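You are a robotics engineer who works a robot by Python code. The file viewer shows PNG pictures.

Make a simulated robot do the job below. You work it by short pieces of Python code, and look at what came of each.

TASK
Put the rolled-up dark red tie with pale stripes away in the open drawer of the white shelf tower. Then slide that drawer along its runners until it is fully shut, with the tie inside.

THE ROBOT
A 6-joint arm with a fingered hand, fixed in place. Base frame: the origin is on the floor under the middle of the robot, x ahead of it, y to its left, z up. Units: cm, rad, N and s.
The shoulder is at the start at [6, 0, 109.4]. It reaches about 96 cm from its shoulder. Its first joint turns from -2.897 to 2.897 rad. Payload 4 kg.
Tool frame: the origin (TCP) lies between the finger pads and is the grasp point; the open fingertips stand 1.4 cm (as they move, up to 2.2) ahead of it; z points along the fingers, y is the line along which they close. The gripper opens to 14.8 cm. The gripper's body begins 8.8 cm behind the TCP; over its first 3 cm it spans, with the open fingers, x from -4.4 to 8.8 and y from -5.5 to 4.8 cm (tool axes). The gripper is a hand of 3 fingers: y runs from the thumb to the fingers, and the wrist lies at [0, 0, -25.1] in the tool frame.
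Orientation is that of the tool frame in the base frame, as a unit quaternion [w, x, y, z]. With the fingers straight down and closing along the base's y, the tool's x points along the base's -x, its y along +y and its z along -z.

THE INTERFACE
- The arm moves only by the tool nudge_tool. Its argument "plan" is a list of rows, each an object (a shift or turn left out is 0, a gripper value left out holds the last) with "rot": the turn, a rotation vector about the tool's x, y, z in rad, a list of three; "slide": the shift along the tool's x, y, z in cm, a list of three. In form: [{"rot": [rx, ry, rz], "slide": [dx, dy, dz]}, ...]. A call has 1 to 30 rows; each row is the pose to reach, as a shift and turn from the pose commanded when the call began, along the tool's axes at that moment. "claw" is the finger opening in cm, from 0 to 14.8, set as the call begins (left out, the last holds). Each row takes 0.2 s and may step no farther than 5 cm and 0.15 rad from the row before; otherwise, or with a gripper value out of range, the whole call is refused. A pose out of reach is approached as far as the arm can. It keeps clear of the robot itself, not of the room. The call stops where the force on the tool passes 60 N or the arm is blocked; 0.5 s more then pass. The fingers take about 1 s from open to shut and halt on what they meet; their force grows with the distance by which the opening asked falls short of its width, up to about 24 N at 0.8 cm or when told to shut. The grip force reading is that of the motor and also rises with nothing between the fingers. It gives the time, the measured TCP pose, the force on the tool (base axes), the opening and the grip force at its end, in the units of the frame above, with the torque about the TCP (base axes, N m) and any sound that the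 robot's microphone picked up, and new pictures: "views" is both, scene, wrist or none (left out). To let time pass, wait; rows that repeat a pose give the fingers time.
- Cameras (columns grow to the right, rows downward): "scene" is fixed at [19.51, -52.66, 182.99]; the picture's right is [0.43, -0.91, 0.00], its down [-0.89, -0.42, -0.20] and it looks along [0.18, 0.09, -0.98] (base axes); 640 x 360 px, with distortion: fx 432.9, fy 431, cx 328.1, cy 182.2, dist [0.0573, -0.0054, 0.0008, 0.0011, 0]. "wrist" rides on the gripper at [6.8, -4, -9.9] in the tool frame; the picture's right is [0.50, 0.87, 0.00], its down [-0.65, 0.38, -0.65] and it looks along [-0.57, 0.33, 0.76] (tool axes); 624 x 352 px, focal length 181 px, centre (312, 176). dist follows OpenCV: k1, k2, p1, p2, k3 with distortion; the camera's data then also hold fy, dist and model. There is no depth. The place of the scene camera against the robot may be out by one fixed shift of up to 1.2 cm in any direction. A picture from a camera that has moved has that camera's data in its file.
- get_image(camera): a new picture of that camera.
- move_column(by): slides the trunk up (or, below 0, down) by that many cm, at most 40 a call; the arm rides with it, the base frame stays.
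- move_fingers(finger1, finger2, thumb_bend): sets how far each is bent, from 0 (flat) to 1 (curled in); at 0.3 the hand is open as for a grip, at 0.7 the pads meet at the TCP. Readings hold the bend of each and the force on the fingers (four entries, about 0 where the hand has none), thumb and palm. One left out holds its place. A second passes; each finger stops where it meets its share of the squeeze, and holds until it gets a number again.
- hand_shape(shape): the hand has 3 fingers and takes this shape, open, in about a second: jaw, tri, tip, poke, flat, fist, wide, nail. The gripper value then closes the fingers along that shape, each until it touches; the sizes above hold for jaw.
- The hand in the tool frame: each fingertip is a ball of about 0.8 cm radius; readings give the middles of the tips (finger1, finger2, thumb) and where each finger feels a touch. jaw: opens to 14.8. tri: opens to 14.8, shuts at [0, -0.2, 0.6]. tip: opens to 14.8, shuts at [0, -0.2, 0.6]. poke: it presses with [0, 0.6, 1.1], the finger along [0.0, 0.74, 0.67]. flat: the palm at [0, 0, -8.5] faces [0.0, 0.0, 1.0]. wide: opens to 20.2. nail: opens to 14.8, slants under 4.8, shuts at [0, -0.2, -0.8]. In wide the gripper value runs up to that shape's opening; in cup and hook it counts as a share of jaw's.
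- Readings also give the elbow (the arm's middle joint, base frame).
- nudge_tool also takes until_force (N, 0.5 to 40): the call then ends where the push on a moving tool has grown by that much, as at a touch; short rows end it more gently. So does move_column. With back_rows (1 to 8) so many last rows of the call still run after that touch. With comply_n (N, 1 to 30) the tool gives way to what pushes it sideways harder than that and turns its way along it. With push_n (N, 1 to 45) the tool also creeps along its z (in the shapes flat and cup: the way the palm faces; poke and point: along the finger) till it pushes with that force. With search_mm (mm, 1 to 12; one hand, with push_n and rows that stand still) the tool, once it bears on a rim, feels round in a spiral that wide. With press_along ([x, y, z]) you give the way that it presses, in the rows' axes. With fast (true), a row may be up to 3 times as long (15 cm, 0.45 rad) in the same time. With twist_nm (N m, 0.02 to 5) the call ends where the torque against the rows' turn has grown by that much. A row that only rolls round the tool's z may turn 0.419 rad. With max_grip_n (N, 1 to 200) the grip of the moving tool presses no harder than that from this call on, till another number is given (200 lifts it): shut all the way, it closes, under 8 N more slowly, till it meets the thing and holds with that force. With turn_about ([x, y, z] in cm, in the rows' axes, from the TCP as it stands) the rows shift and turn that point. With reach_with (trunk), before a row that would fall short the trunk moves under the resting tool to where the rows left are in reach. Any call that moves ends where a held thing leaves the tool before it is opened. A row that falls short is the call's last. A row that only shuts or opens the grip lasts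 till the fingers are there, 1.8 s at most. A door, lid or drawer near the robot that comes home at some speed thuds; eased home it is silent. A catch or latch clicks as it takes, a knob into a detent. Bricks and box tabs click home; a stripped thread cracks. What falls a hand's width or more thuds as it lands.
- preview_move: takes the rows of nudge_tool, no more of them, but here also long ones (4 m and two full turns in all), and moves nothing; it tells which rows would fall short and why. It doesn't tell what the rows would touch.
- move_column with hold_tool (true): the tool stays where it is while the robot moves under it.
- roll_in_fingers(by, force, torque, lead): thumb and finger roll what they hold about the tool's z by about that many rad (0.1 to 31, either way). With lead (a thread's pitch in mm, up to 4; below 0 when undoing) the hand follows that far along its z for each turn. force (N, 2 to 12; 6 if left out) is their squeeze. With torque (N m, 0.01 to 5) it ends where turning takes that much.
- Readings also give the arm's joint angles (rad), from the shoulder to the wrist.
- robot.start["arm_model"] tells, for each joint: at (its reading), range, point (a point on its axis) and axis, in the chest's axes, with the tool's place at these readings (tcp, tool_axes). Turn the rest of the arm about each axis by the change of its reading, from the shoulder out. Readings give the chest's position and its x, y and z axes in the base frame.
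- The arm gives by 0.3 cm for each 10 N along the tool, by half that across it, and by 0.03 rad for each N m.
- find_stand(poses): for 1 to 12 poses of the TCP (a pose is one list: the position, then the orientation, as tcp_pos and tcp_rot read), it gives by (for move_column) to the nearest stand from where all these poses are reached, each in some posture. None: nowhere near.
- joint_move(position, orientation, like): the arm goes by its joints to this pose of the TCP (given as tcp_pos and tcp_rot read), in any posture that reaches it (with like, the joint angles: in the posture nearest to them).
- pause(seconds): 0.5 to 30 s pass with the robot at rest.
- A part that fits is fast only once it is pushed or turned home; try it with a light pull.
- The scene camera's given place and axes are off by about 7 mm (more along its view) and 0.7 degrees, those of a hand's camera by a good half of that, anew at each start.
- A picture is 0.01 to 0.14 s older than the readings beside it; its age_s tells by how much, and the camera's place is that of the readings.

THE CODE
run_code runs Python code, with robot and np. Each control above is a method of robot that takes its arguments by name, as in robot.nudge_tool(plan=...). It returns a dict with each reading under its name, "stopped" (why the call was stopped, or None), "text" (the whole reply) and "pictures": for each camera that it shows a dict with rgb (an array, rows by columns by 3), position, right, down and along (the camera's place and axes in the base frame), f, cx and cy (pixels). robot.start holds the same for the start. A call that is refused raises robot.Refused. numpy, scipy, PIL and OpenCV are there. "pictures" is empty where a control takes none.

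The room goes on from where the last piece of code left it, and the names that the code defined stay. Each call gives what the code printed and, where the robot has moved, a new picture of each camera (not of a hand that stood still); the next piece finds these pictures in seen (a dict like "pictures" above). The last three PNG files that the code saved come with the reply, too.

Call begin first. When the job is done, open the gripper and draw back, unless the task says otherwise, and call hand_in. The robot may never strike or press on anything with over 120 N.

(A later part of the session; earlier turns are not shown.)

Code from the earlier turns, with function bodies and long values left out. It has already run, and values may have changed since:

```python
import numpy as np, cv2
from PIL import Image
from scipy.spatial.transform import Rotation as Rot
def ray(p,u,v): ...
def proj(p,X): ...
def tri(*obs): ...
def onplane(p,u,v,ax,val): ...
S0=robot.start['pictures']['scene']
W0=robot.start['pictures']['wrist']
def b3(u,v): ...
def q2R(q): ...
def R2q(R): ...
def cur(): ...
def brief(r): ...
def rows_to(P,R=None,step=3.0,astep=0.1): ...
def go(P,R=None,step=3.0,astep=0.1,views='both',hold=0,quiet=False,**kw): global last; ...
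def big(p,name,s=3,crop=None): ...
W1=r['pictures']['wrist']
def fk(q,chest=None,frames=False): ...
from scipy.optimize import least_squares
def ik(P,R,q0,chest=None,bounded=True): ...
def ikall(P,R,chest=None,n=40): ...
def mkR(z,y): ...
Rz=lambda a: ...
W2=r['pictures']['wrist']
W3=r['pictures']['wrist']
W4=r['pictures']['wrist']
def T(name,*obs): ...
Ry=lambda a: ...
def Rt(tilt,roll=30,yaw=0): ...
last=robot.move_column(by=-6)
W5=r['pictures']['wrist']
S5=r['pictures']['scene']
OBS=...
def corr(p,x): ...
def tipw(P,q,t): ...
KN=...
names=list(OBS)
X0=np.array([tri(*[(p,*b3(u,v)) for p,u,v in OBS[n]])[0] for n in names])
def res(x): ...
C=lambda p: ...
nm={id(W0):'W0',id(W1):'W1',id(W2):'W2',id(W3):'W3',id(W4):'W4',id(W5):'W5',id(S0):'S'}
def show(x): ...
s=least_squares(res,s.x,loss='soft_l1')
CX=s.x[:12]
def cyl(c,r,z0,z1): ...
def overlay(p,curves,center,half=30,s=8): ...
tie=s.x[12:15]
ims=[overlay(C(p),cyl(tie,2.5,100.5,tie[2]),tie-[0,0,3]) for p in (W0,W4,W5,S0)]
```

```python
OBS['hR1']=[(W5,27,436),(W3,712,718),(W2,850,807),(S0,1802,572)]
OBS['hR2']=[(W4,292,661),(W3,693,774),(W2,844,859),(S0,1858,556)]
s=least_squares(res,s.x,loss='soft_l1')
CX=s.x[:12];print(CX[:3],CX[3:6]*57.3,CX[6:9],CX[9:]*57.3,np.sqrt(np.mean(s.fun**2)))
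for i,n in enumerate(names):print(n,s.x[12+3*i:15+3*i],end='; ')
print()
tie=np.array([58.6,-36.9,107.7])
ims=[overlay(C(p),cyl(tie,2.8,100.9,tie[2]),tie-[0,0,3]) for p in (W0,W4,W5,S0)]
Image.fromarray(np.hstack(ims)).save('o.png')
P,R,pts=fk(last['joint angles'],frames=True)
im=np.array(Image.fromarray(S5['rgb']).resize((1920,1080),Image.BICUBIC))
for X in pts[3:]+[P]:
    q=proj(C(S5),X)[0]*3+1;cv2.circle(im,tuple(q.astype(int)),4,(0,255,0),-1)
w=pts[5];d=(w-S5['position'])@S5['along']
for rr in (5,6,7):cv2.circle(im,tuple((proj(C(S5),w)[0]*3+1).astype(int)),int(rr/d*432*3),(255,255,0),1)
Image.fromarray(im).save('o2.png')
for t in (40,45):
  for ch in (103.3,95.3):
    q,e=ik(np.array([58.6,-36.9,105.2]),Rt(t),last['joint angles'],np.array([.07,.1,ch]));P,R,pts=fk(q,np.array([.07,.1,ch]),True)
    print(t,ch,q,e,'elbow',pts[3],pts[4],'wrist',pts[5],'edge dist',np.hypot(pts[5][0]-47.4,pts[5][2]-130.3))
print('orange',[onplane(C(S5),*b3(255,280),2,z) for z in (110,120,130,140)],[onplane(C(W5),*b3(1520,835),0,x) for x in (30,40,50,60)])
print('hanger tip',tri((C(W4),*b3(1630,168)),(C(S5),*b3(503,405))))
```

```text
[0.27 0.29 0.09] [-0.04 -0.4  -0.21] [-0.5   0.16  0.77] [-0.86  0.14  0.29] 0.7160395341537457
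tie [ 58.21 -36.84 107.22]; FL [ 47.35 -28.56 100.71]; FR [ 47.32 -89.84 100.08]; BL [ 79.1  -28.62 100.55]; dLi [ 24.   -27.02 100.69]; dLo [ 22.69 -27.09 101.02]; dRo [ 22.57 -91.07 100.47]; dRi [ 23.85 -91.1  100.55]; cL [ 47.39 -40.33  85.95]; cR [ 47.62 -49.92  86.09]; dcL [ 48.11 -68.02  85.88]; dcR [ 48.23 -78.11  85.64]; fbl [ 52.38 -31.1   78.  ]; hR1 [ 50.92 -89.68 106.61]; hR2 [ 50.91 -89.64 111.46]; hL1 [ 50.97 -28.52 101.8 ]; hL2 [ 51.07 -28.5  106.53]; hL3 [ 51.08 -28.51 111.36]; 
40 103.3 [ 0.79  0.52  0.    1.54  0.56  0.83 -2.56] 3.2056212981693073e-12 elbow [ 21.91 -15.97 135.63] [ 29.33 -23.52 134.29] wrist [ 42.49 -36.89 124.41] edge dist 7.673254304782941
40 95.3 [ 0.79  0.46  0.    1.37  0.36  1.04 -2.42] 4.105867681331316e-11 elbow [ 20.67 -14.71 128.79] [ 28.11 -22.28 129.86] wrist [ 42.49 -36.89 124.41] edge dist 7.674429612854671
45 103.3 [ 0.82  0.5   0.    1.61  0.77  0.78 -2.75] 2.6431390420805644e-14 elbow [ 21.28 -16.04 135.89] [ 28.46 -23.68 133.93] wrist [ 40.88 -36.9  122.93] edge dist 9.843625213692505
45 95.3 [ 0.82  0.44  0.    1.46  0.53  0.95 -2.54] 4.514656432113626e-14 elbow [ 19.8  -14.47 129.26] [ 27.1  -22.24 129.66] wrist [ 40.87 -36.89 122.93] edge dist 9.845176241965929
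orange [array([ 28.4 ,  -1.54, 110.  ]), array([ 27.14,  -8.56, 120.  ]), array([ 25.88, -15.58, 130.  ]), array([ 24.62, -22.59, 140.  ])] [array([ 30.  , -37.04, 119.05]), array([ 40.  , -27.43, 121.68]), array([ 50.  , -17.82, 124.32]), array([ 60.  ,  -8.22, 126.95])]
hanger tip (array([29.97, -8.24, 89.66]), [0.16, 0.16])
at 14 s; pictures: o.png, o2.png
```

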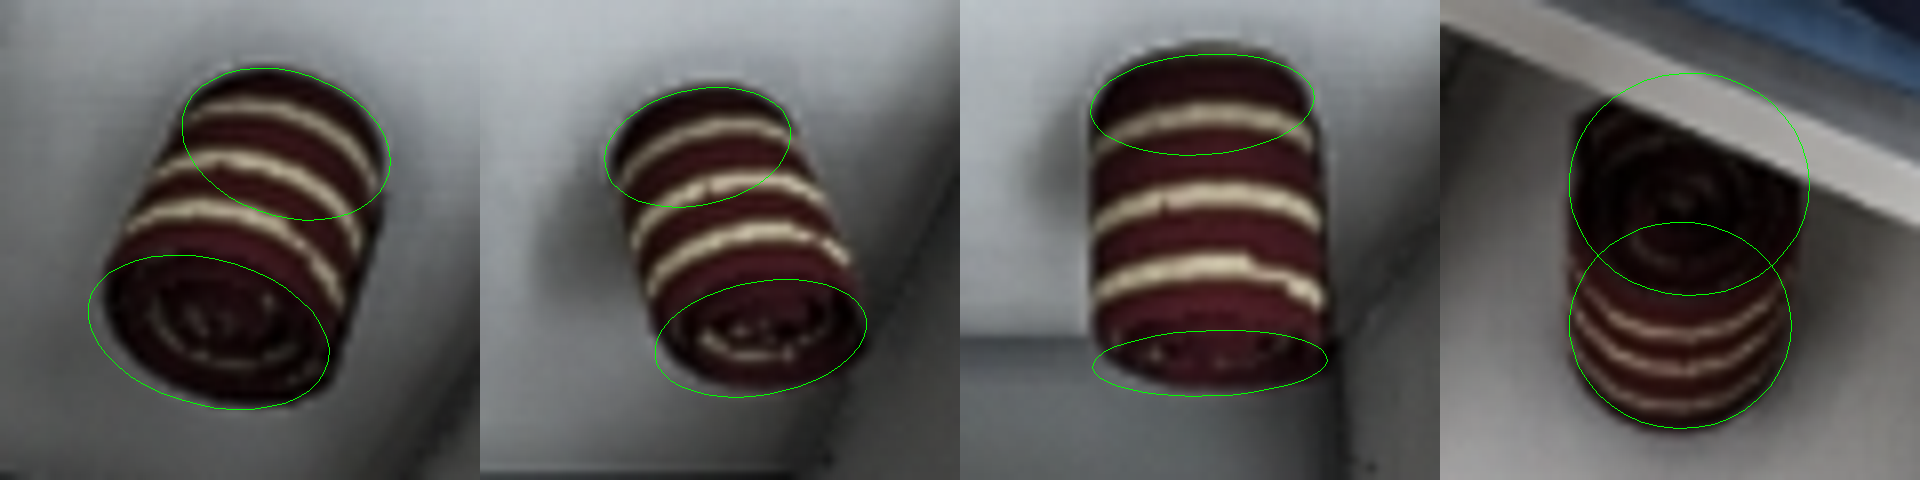

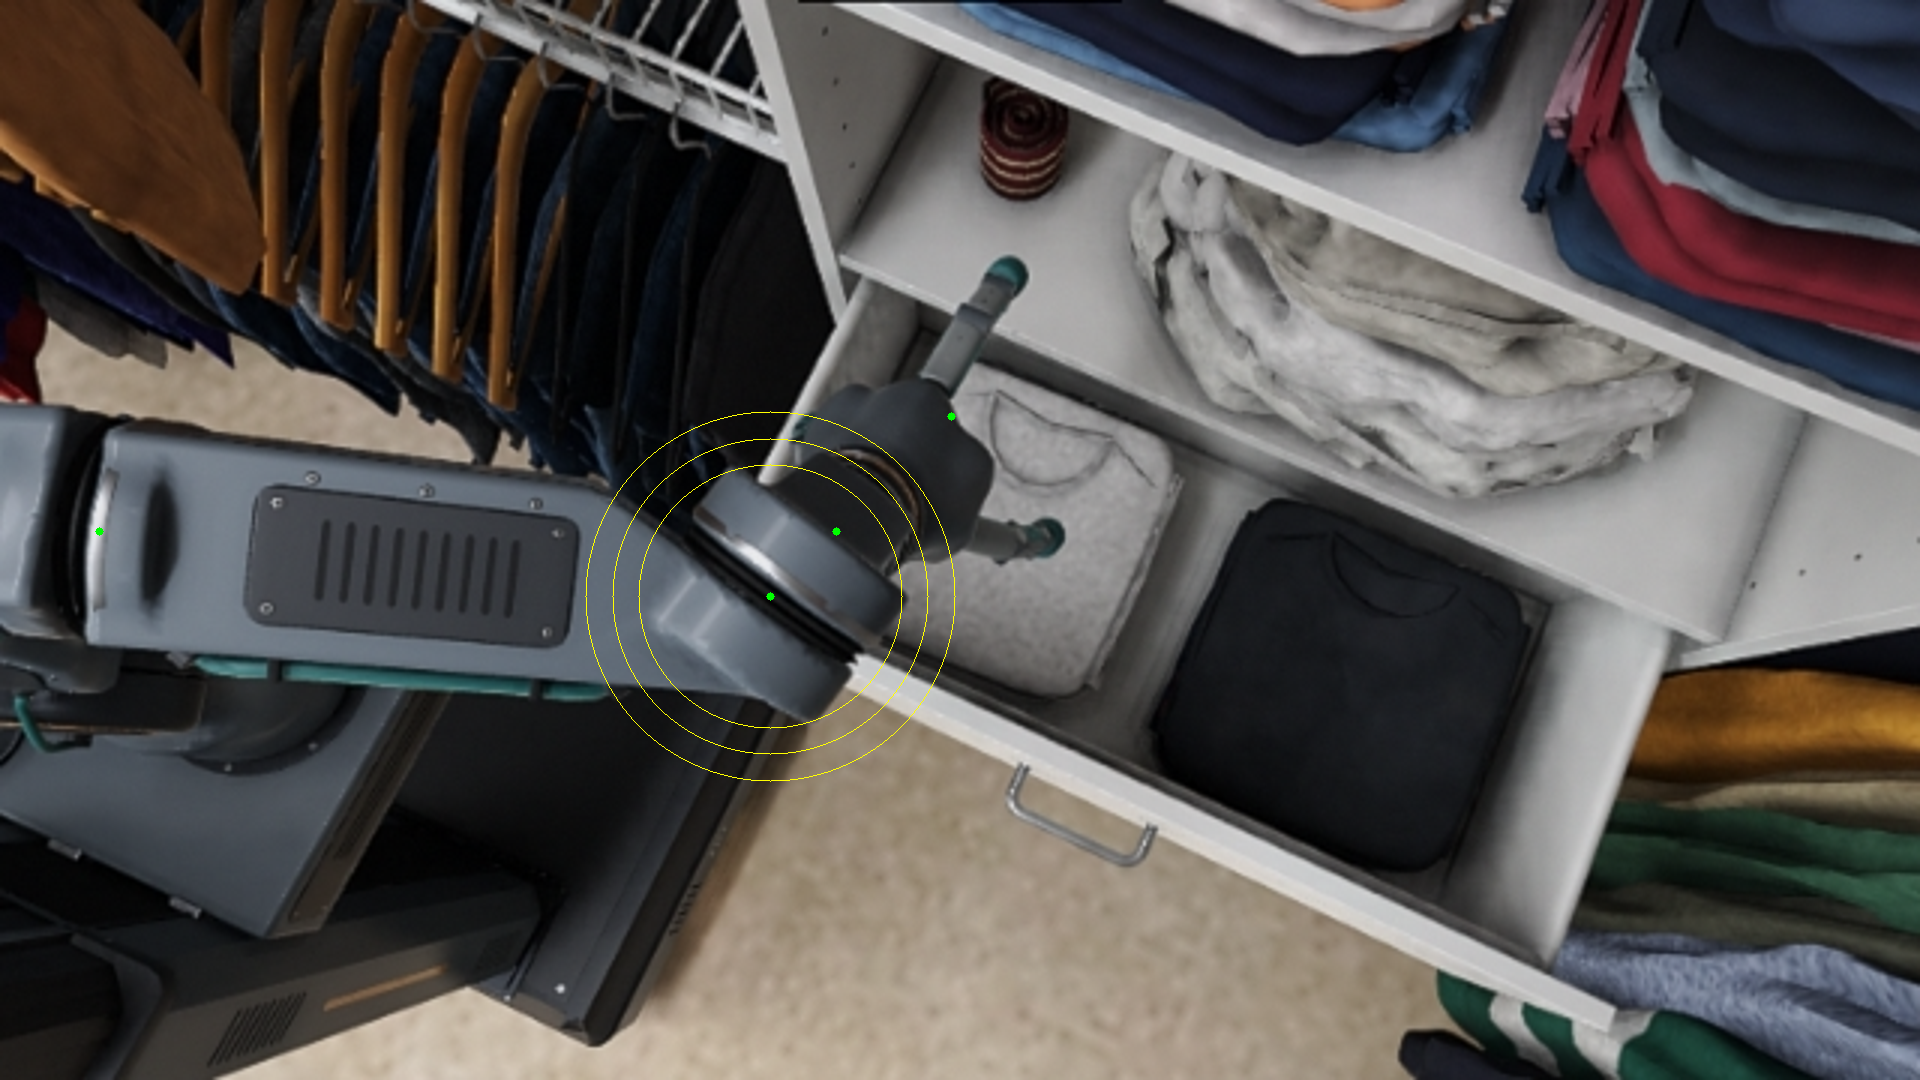

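```python
print([onplane(C(W0),*b3(1730,930),1,y) for y in (-15,-10,0,10)])
Rl=Rt(50,30,25)
print(ik(np.array([37,-42,114.]),Rl,last['joint angles']))
Rl=Rt(50,45,30)
print(ik(np.array([37,-42,114.]),Rl,last['joint angles']))
print(ik(np.array([37,-42,114.]),Rt(45,30,45),last['joint angles']))
print(ik(np.array([35,-38,114.]),Rt(35,30,50),last['joint angles']))
r=go([37,-39,112],Rt(42),hold=4,claw=10)
print(r['fingertips'],r['bend'])
W6=r['pictures']['wrist'];big(W6,'w6.png')
```

```text
[array([ 32.43, -15.  , 127.12]), array([ 33.3 , -10.  , 126.36]), array([ 35.04,   0.  , 124.85]), array([ 36.78,  10.  , 123.33])]
(array([ 1.15,  0.39,  0.  ,  1.4 ,  0.25,  1.56, -3.  ]), np.float64(10.527779822569489))
(array([ 1.21,  0.46,  0.  ,  1.34,  0.22,  1.74, -3.  ]), np.float64(7.158940161034582))
(array([ 1.03,  0.42,  0.  ,  1.32,  0.05,  1.63, -3.  ]), np.float64(16.97993110799513))
(array([ 0.93,  0.27,  0.  ,  1.53, -0.09,  1.51, -3.  ]), np.float64(16.180017724018597))
{'stopped': None, 'clock': 16.0, 'tcp_pos': [36.84, -38.83, 111.79], 'tcp_rot': [0.342, 0.242, 0.903, 0.094], 'force': [-0.3, 0.4, -0.3], 'torque': [0.02, 0.0, -0.03], 'gripper_width': 9.84, 'grip_force': 0.1, 'finger forces': [0.1, 0.1, 0.1, 0.0, 0.0, 0.0], 'joint angles': [1.218, 0.209, 0.0, 1.819, 0.503, 1.185, -3.012], 'elbow': [10.45, -10.84, 140.86], 'trunk travel left (down, up)': [-46.5, 12.5]}
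[[4.99, 2.9, 0.57], [-5.04, 2.88, 0.64], [-0.01, -5.76, 0.67]] [0.43, 0.43, 0.44]
at 16 s; pictures: scene, wrist, w6.png
```

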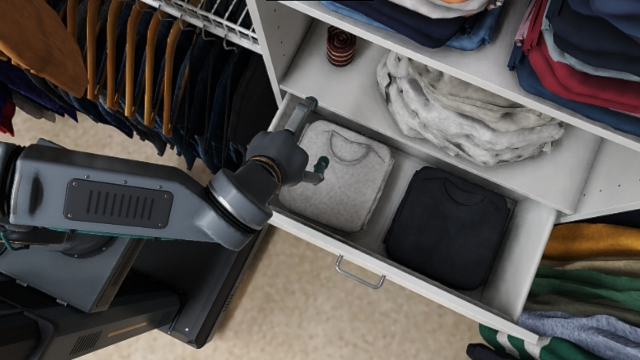

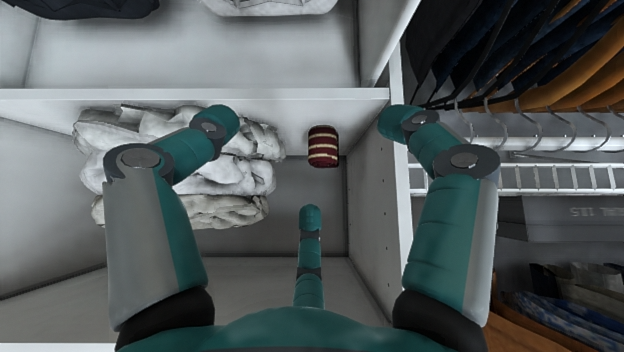

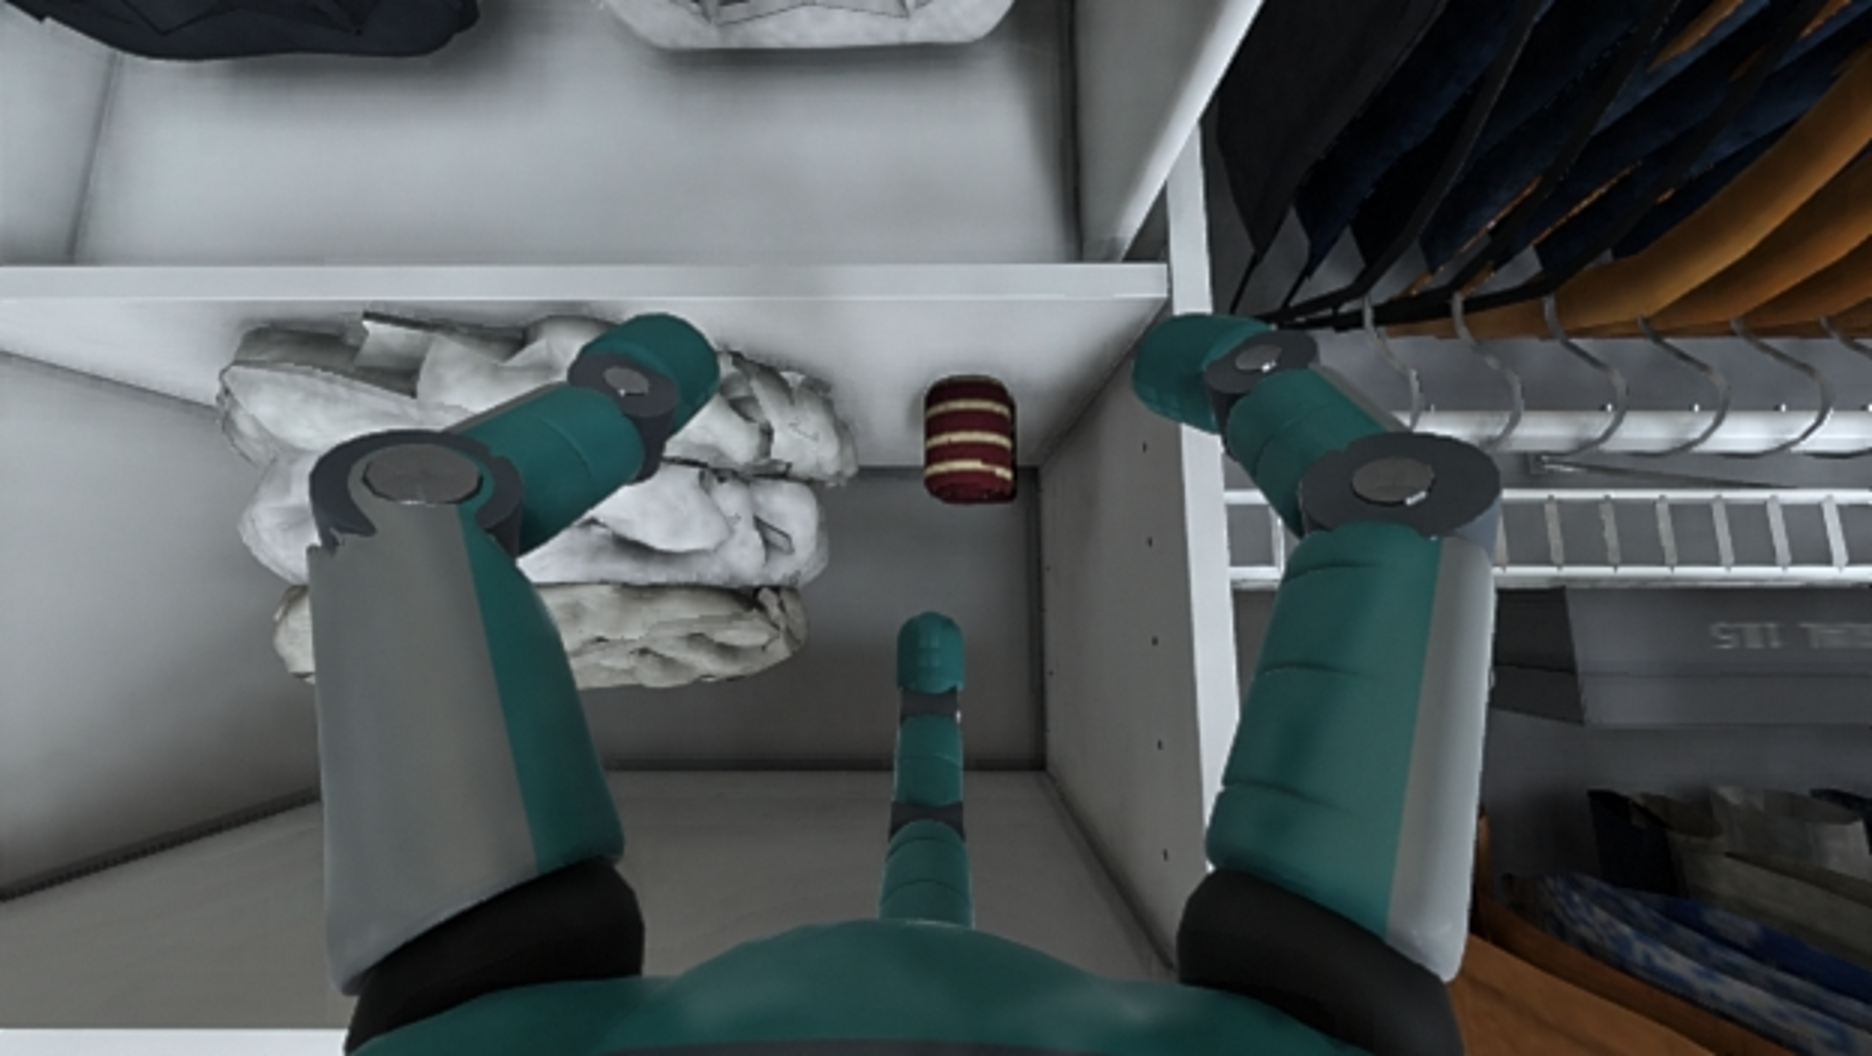

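```python
r=go([35,-42,114],Rt(35),views='none',quiet=True)
last=robot.move_column(by=-6,hold_tool=True);brief(last)
def roll(a,views='both'):
    global last
    n=int(np.ceil(abs(a)/.35))
    rows=[{'rot':[0,0,a*i/n]} for i in range(1,n+1)];rows+=[rows[-1]]*2
    last=robot.nudge_tool(plan=rows,views=views);brief(last);return last
r=roll(np.radians(140),'none');r=roll(np.radians(140))
W7=r['pictures']['wrist'];big(W7,'w7.png')
```

```text
{'stopped': None, 'clock': 18.6, 'tcp_pos': [34.91, -42.18, 114.11], 'tcp_rot': [0.295, 0.246, 0.92, 0.079], 'force': [-0.4, 0.8, -0.4], 'torque': [0.02, 0.01, 0.02], 'gripper_width': 9.84, 'grip_force': 0.0, 'finger forces': [0.0, 0.0, 0.1, 0.0, 0.0, 0.0], 'joint angles': [1.239, 0.244, 0.0, 1.45, 0.166, 1.522, -2.862], 'elbow': [10.28, -12.57, 134.85], 'trunk travel left (down, up)': [-40.5, 18.5]}
{'stopped': None, 'clock': 21.0, 'tcp_pos': [34.93, -42.15, 114.11], 'tcp_rot': [0.026, 0.949, 0.083, 0.303], 'force': [0.0, 0.6, -1.0], 'torque': [0.02, 0.01, 0.01], 'gripper_width': 9.84, 'grip_force': 0.0, 'finger forces': [0.0, 0.0, 0.0, 0.0, 0.0, 0.0], 'joint angles': [1.239, 0.244, 0.0, 1.45, 0.164, 1.52, -0.417], 'elbow': [10.28, -12.57, 134.85], 'trunk travel left (down, up)': [-40.5, 18.5]}
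{'stopped': None, 'clock': 23.2, 'tcp_pos': [35.11, -42.03, 114.02], 'tcp_rot': [0.278, -0.402, 0.863, -0.129], 'force': [-0.3, -0.4, -0.1], 'torque': [-0.02, 0.03, 0.0], 'gripper_width': 9.84, 'grip_force': 0.0, 'finger forces': [0.0, 0.0, 0.0, 0.1, 0.0, 0.1], 'joint angles': [1.239, 0.244, 0.0, 1.454, 0.171, 1.518, 2.026], 'elbow': [10.28, -12.57, 134.85], 'trunk travel left (down, up)': [-40.5, 18.5]}
at 23 s; pictures: scene, wrist, w7.png
```

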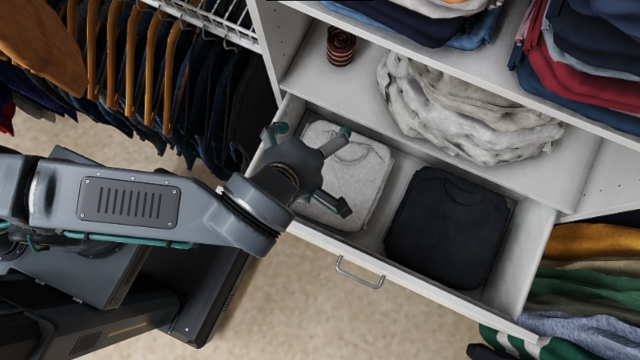

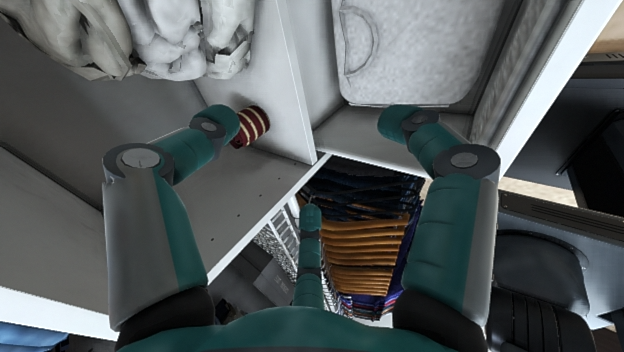

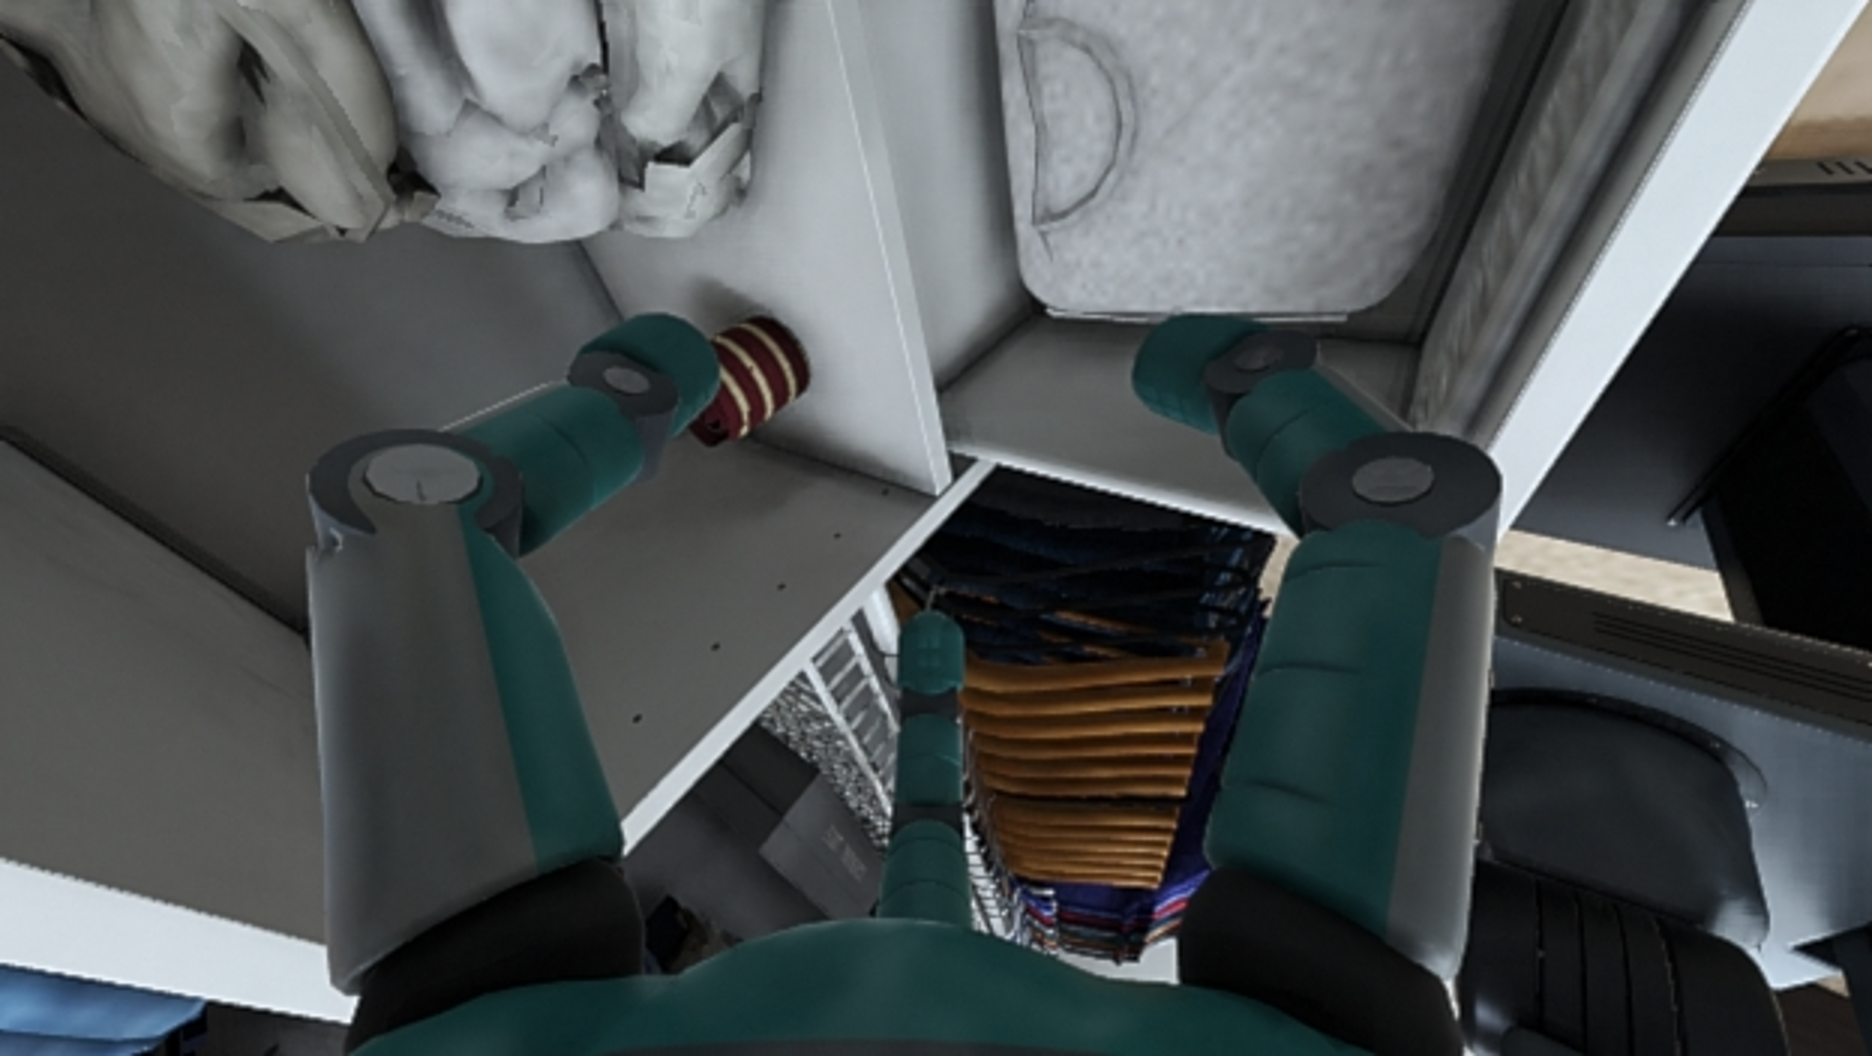

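```python
Rl=Rt(65,300,40)
q,e=ik(np.array([37,-37,117.]),Rl,last['joint angles']);print(q,e,fk(q,frames=True)[2][3:6])
print(robot.preview_move(plan=rows_to([37,-37,117],Rl))['text'])
if e<.1:
    r=go([37,-37,117],Rl,hold=2)
    W8=r['pictures']['wrist'];big(W8,'w8.png')
```

```text
[1.31 0.5  0.   1.28 0.14 2.38 0.82] 3.899002002300222e-14 [array([ 11.56, -21.35, 130.27]), array([ 14.26, -31.54, 131.92]), array([ 19.6 , -51.61, 127.61])]
every row is in reach
fingertips at the last pose, as now bent (base frame): [[37.6, -40.3, 112.3], [33.6, -32.3, 116.8], [40.9, -37.6, 121.3]]
{'stopped': None, 'clock': 25.7, 'tcp_pos': [36.87, -37.09, 117.11], 'tcp_rot': [-0.527, 0.647, -0.543, 0.091], 'force': [0.5, -0.2, -0.2], 'torque': [-0.01, -0.02, -0.02], 'gripper_width': 9.84, 'grip_force': 0.0, 'finger forces': [0.0, 0.0, 0.1, 0.0, 0.0, 0.0], 'joint angles': [1.312, 0.497, 0.0, 1.267, 0.124, 2.388, 0.817], 'elbow': [11.59, -21.12, 130.36], 'trunk travel left (down, up)': [-40.5, 18.5]}
at 26 s; pictures: scene, wrist, w8.png
```

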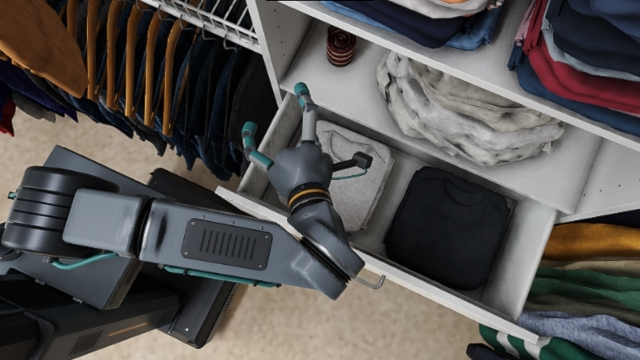

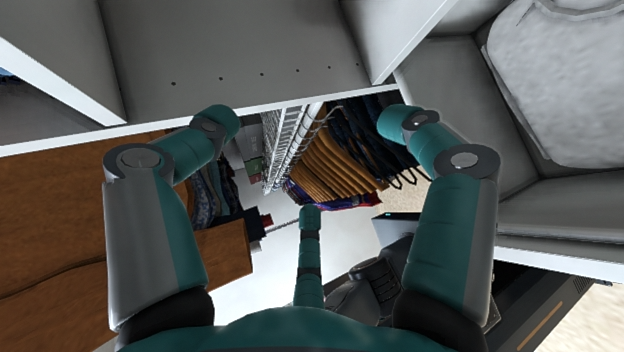

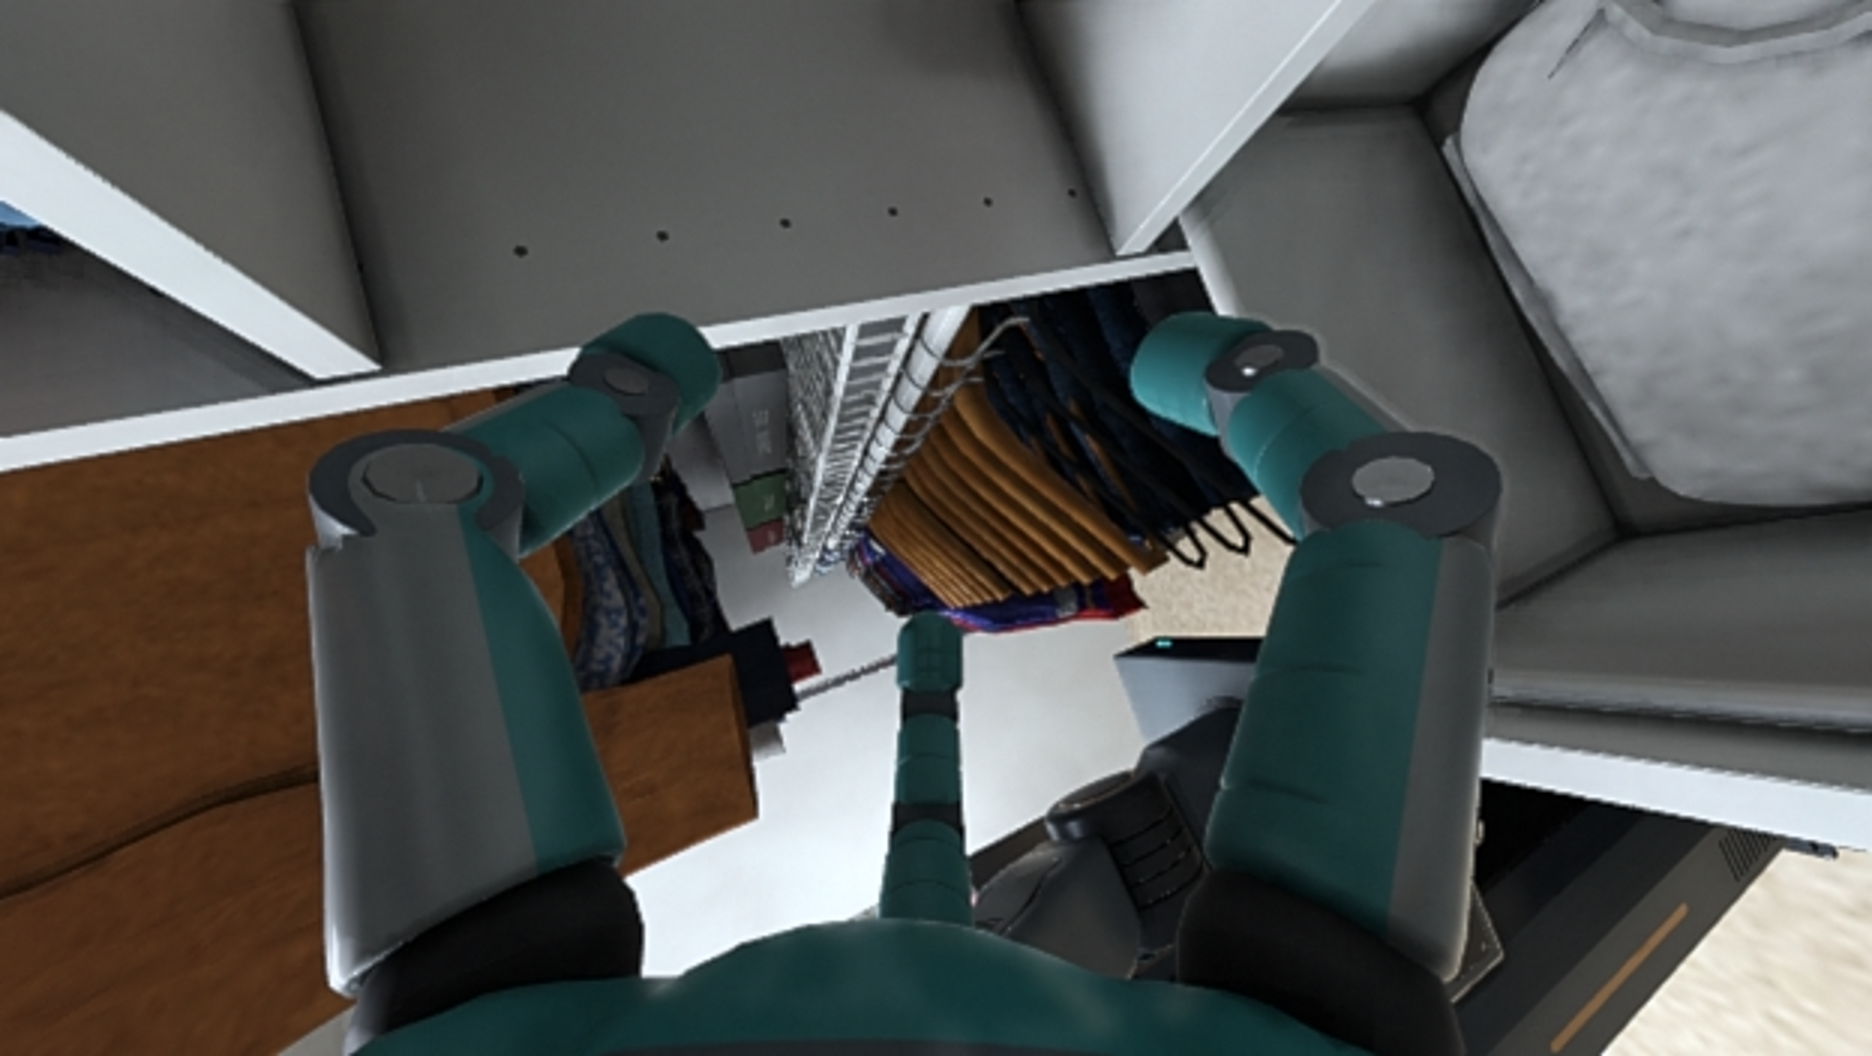

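```python
def T(name,*obs):
    X,e=tri(*[(C(p),*b3(u,v)) for p,u,v in obs]);print(name,X,e);return X
for s_ in [(240,292),(262,262),(205,275)]:
    T('cuff '+str(s_),(W8,758,818),(S5,*s_)); T('cuff2 '+str(s_),(W8,732,655),(S5,*s_))
for y in (-12,-8,-4,0):
    print(y,[onplane(C(W8),*b3(u,v),1,y) for u,v in [(758,818),(630,875),(300,1040)]])
print('upper shelf corner',onplane(C(W8),*b3(382,368),1,-28.55),onplane(C(W8),*b3(317,379),1,-28.55),'lower',onplane(C(W8),*b3(1117,255),1,-28.55),onplane(C(W8),*b3(1145,250),1,-28.55))
print('wall edge',onplane(C(W8),*b3(0,440),1,-28.55),onplane(C(W8),*b3(1100,263),1,-28.55))
print('heap',[onplane(C(W6),*b3(u,v),0,60) for u,v in [(858,460),(828,540),(805,630)]],[onplane(C(S5),*b3(1130,210),2,z) for z in (102,104,106)])
```

```text
cuff (240, 292) [ 25.53 -12.1  125.39] [0.15, 0.15]
cuff2 (240, 292) [ 30.48 -10.69 123.82] [4.6, 4.6]
cuff (262, 262) [ 26.43 -12.64 125.52] [0.92, 0.92]
cuff2 (262, 262) [ 31.35 -10.8  123.8 ] [3.74, 3.74]
cuff (205, 275) [ 25.34 -10.55 125.62] [0.36, 0.36]
cuff2 (205, 275) [ 30.51  -8.93 123.97] [4.6, 4.6]
-12 [array([ 25.35, -12.  , 125.36]), array([ 25.33, -12.  , 132.44]), array([ 24.53, -12.  , 147.  ])]
-8 [array([ 24.34,  -8.  , 125.83]), array([ 24.32,  -8.  , 133.67]), array([ 23.43,  -8.  , 149.81])]
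-4 [array([ 23.33,  -4.  , 126.3 ]), array([ 23.3,  -4. , 134.9]), array([ 22.33,  -4.  , 152.62])]
0 [array([ 22.31,   0.  , 126.77]), array([ 22.29,   0.  , 136.14]), array([ 21.23,   0.  , 155.43])]
upper shelf corner [ 47.37 -28.55 130.39] [ 47.34 -28.55 132.06] lower [ 47.46 -28.55 100.58] [ 47.5  -28.55  98.79]
wall edge [ 46.96 -28.55 139.  ] [ 47.17 -28.55 101.75]
heap [array([ 60.  , -44.3 , 104.88]), array([ 60.  , -46.18, 110.31]), array([ 60.  , -47.52, 116.17])] [array([ 57.82, -44.97, 102.  ]), array([ 56.86, -45.16, 104.  ]), array([ 55.9 , -45.34, 106.  ])]
at 26 s; pictures: none, as the robot has not moved
```

```python
def boxd(X,lo_,hi_): return np.linalg.norm(np.maximum(0,np.maximum(np.array(lo_)-X,X-np.array(hi_))),axis=-1)
BOX={'sleeve':([25,-13.5,123.5],[80,30,190]),'upper':([47.2,-91,130.3],[80,-27,170]),'wall':([47,-28.6,0],[80,-26.7,200]),'dfront':([22.4,-91.5,76],[24.2,-26.8,101]),'hang':([28,-27,20],[80,40,100])}
def clear(q,ch):
    P,R,pts=fk(q,np.array([.07,.1,ch]),True)
    chain=[pts[1],pts[3],pts[4],pts[5],pts[6]]
    X=np.vstack([np.linspace(a,b,12) for a,b in zip(chain[:-1],chain[1:])])
    return {k:round(float(boxd(X,*b).min()),1) for k,b in BOX.items()},pts[3]
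q0=[0.79,0.46,0,1.37,0.36,1.04,-2.42]
for ch in (97,88,84,80):
  for t,yw in ((42,0),(43,12)):
    for P in ([58.6,-36.9,105.2],[38,-40,110]):
        q,e=ik(np.array(P),Rt(t,30,yw),q0,np.array([.07,.1,ch]))
        print(ch,t,yw,P,q,round(e,2),*clear(q,ch))
```

```text
97 42 0 [58.6, -36.9, 105.2] [ 0.8   0.46  0.    1.45  0.47  0.96 -2.5 ] 0.0 {'sleeve': 4.2, 'upper': 8.4, 'wall': 8.3, 'dfront': 25.1, 'hang': 19.0} [ 20.5  -14.81 130.52]
97 42 0 [38, -40, 110] [ 1.21  0.22  0.    1.67  0.41  1.3  -2.93] 0.0 {'sleeve': 12.9, 'upper': 22.4, 'wall': 24.0, 'dfront': 22.5, 'hang': 21.5} [ 10.33 -11.13 134.56]
97 43 12 [58.6, -36.9, 105.2] [ 0.85  0.53  0.    1.33  0.45  1.19 -2.77] 0.0 {'sleeve': 5.2, 'upper': 8.6, 'wall': 10.9, 'dfront': 23.4, 'hang': 18.5} [ 21.4  -17.24 128.91]
97 43 12 [38, -40, 110] [ 1.18  0.29  0.    1.53  0.29  1.47 -3.  ] 3.03 {'sleeve': 12.3, 'upper': 20.2, 'wall': 23.1, 'dfront': 23.7, 'hang': 21.2} [ 11.63 -13.43 133.62]
88 42 0 [58.6, -36.9, 105.2] [ 0.8   0.44  0.    1.19  0.26  1.22 -2.37] 0.0 {'sleeve': 4.2, 'upper': 8.4, 'wall': 8.3, 'dfront': 21.1, 'hang': 15.7} [ 20.04 -14.34 121.92]
88 42 0 [38, -40, 110] [ 1.21  0.2   0.    1.39  0.24  1.56 -2.82] 0.0 {'sleeve': 12.9, 'upper': 22.4, 'wall': 24.0, 'dfront': 22.5, 'hang': 20.5} [ 10.17 -10.73 125.69]
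88 43 12 [58.6, -36.9, 105.2] [ 0.85  0.52  0.    1.06  0.27  1.45 -2.65] 0.0 {'sleeve': 6.1, 'upper': 8.6, 'wall': 10.9, 'dfront': 18.6, 'hang': 14.7} [ 21.21 -17.03 120.11]
88 43 12 [38, -40, 110] [ 1.21  0.29  0.    1.27  0.18  1.76 -3.  ] 1.58 {'sleeve': 12.9, 'upper': 21.4, 'wall': 24.1, 'dfront': 22.8, 'hang': 20.1} [ 11.28 -13.63 124.59]
84 42 0 [58.6, -36.9, 105.2] [ 0.8   0.46  0.    1.03  0.17  1.36 -2.33] 0.0 {'sleeve': 6.0, 'upper': 8.4, 'wall': 8.3, 'dfront': 18.7, 'hang': 13.9} [ 20.44 -14.75 117.58]
84 42 0 [38, -40, 110] [ 1.21  0.22  0.    1.24  0.17  1.7  -2.79] 0.0 {'sleeve': 12.9, 'upper': 22.4, 'wall': 24.0, 'dfront': 22.5, 'hang': 20.0} [ 10.42 -11.38 121.47]
84 43 12 [58.6, -36.9, 105.2] [ 0.85  0.55  0.    0.88  0.18  1.6  -2.61] 0.0 {'sleeve': 9.1, 'upper': 8.6, 'wall': 10.9, 'dfront': 15.5, 'hang': 12.6} [ 21.78 -17.68 115.48]
84 43 12 [38, -40, 110] [ 1.22  0.31  0.    1.11  0.11  1.91 -3.  ] 1.1 {'sleeve': 13.1, 'upper': 21.8, 'wall': 24.5, 'dfront': 22.5, 'hang': 19.4} [ 11.46 -14.52 120.22]
80 42 0 [58.6, -36.9, 105.2] [ 0.8   0.5   0.    0.83  0.07  1.54 -2.31] 0.0 {'sleeve': 9.4, 'upper': 8.4, 'wall': 8.3, 'dfront': 15.4, 'hang': 11.4} [ 21.43 -15.77 112.66]
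80 42 0 [38, -40, 110] [ 1.21  0.26  0.    1.05  0.09  1.86 -2.77] 0.0 {'sleeve': 13.0, 'upper': 22.4, 'wall': 24.0, 'dfront': 22.5, 'hang': 19.2} [ 10.92 -12.7  116.98]
80 43 12 [58.6, -36.9, 105.2] [ 0.85  0.62  0.    0.61  0.07  1.8  -2.58] 0.0 {'sleeve': 13.5, 'upper': 8.6, 'wall': 10.9, 'dfront': 11.1, 'hang': 9.0} [ 23.2  -19.28 109.74]
80 43 12 [38, -40, 110] [ 1.22  0.36  0.    0.91  0.03  2.08 -3.  ] 0.81 {'sleeve': 14.1, 'upper': 22.0, 'wall': 24.7, 'dfront': 19.6, 'hang': 18.4} [ 11.94 -16.13 115.45]
at 26 s; pictures: none, as the robot has not moved
```

```python
r=go([37,-42,113],Rt(40,310),views='none',hold=1,quiet=True)
r=roll(np.radians(-140),'none');r=roll(np.radians(-140),'none')
last=robot.move_column(by=82-last['chest position'][2],hold_tool=True,until_force=15);brief(last);print(last['chest position'])
RG=Rt(42,30,4)
r=go([44,-38,110],RG,hold=2,step=2)
W9=r['pictures']['wrist'];big(W9,'w9.png')
```

```text
{'stopped': None, 'clock': 30.4, 'tcp_pos': [37.16, -42.06, 112.84], 'tcp_rot': [0.028, 0.936, 0.08, 0.342], 'force': [-0.4, 0.3, 0.1], 'torque': [0.01, 0.03, 0.01], 'gripper_width': 9.84, 'grip_force': 0.0, 'finger forces': [0.0, 0.1, 0.0, 0.0, 0.0, 0.0], 'joint angles': [1.23, 0.25, 0.0, 1.522, 0.305, 1.419, -0.447], 'elbow': [10.62, -12.49, 134.75], 'trunk travel left (down, up)': [-40.5, 18.5]}
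{'stopped': None, 'clock': 32.5, 'tcp_pos': [37.1, -42.17, 112.95], 'tcp_rot': [0.332, 0.244, 0.907, 0.088], 'force': [0.2, 0.3, -0.5], 'torque': [0.02, -0.01, 0.02], 'gripper_width': 9.84, 'grip_force': 0.1, 'finger forces': [0.1, 0.1, 0.0, 0.0, 0.1, 0.0], 'joint angles': [1.23, 0.246, 0.0, 1.527, 0.307, 1.415, -2.892], 'elbow': [10.28, -12.26, 134.95], 'trunk travel left (down, up)': [-40.5, 18.5]}
{'stopped': None, 'clock': 42.7, 'tcp_pos': [37.11, -42.18, 112.95], 'tcp_rot': [0.333, 0.245, 0.906, 0.089], 'force': [-0.5, -0.5, 0.1], 'torque': [0.0, 0.02, 0.02], 'gripper_width': 9.84, 'grip_force': 0.2, 'finger forces': [0.1, 0.0, 0.0, 0.1, 0.0, 0.0], 'joint angles': [1.23, 0.342, 0.0, 0.867, -0.01, 2.007, -2.794], 'elbow': [11.77, -15.57, 117.73], 'trunk travel left (down, up)': [-25.0, 34.0]}
[0.0, -0.02, 81.86]
{'stopped': None, 'clock': 44.4, 'tcp_pos': [43.93, -37.99, 110.17], 'tcp_rot': [0.341, 0.209, 0.911, 0.105], 'force': [-0.2, -0.2, 0.6], 'torque': [0.02, -0.04, -0.03], 'gripper_width': 9.84, 'grip_force': 0.1, 'finger forces': [0.1, 0.0, 0.0, 0.0, 0.1, 0.0], 'joint angles': [1.073, 0.288, 0.0, 1.068, 0.115, 1.758, -2.7], 'elbow': [12.89, -12.77, 118.5], 'trunk travel left (down, up)': [-25.0, 34.0]}
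at 44 s; pictures: scene, wrist, w9.png
```

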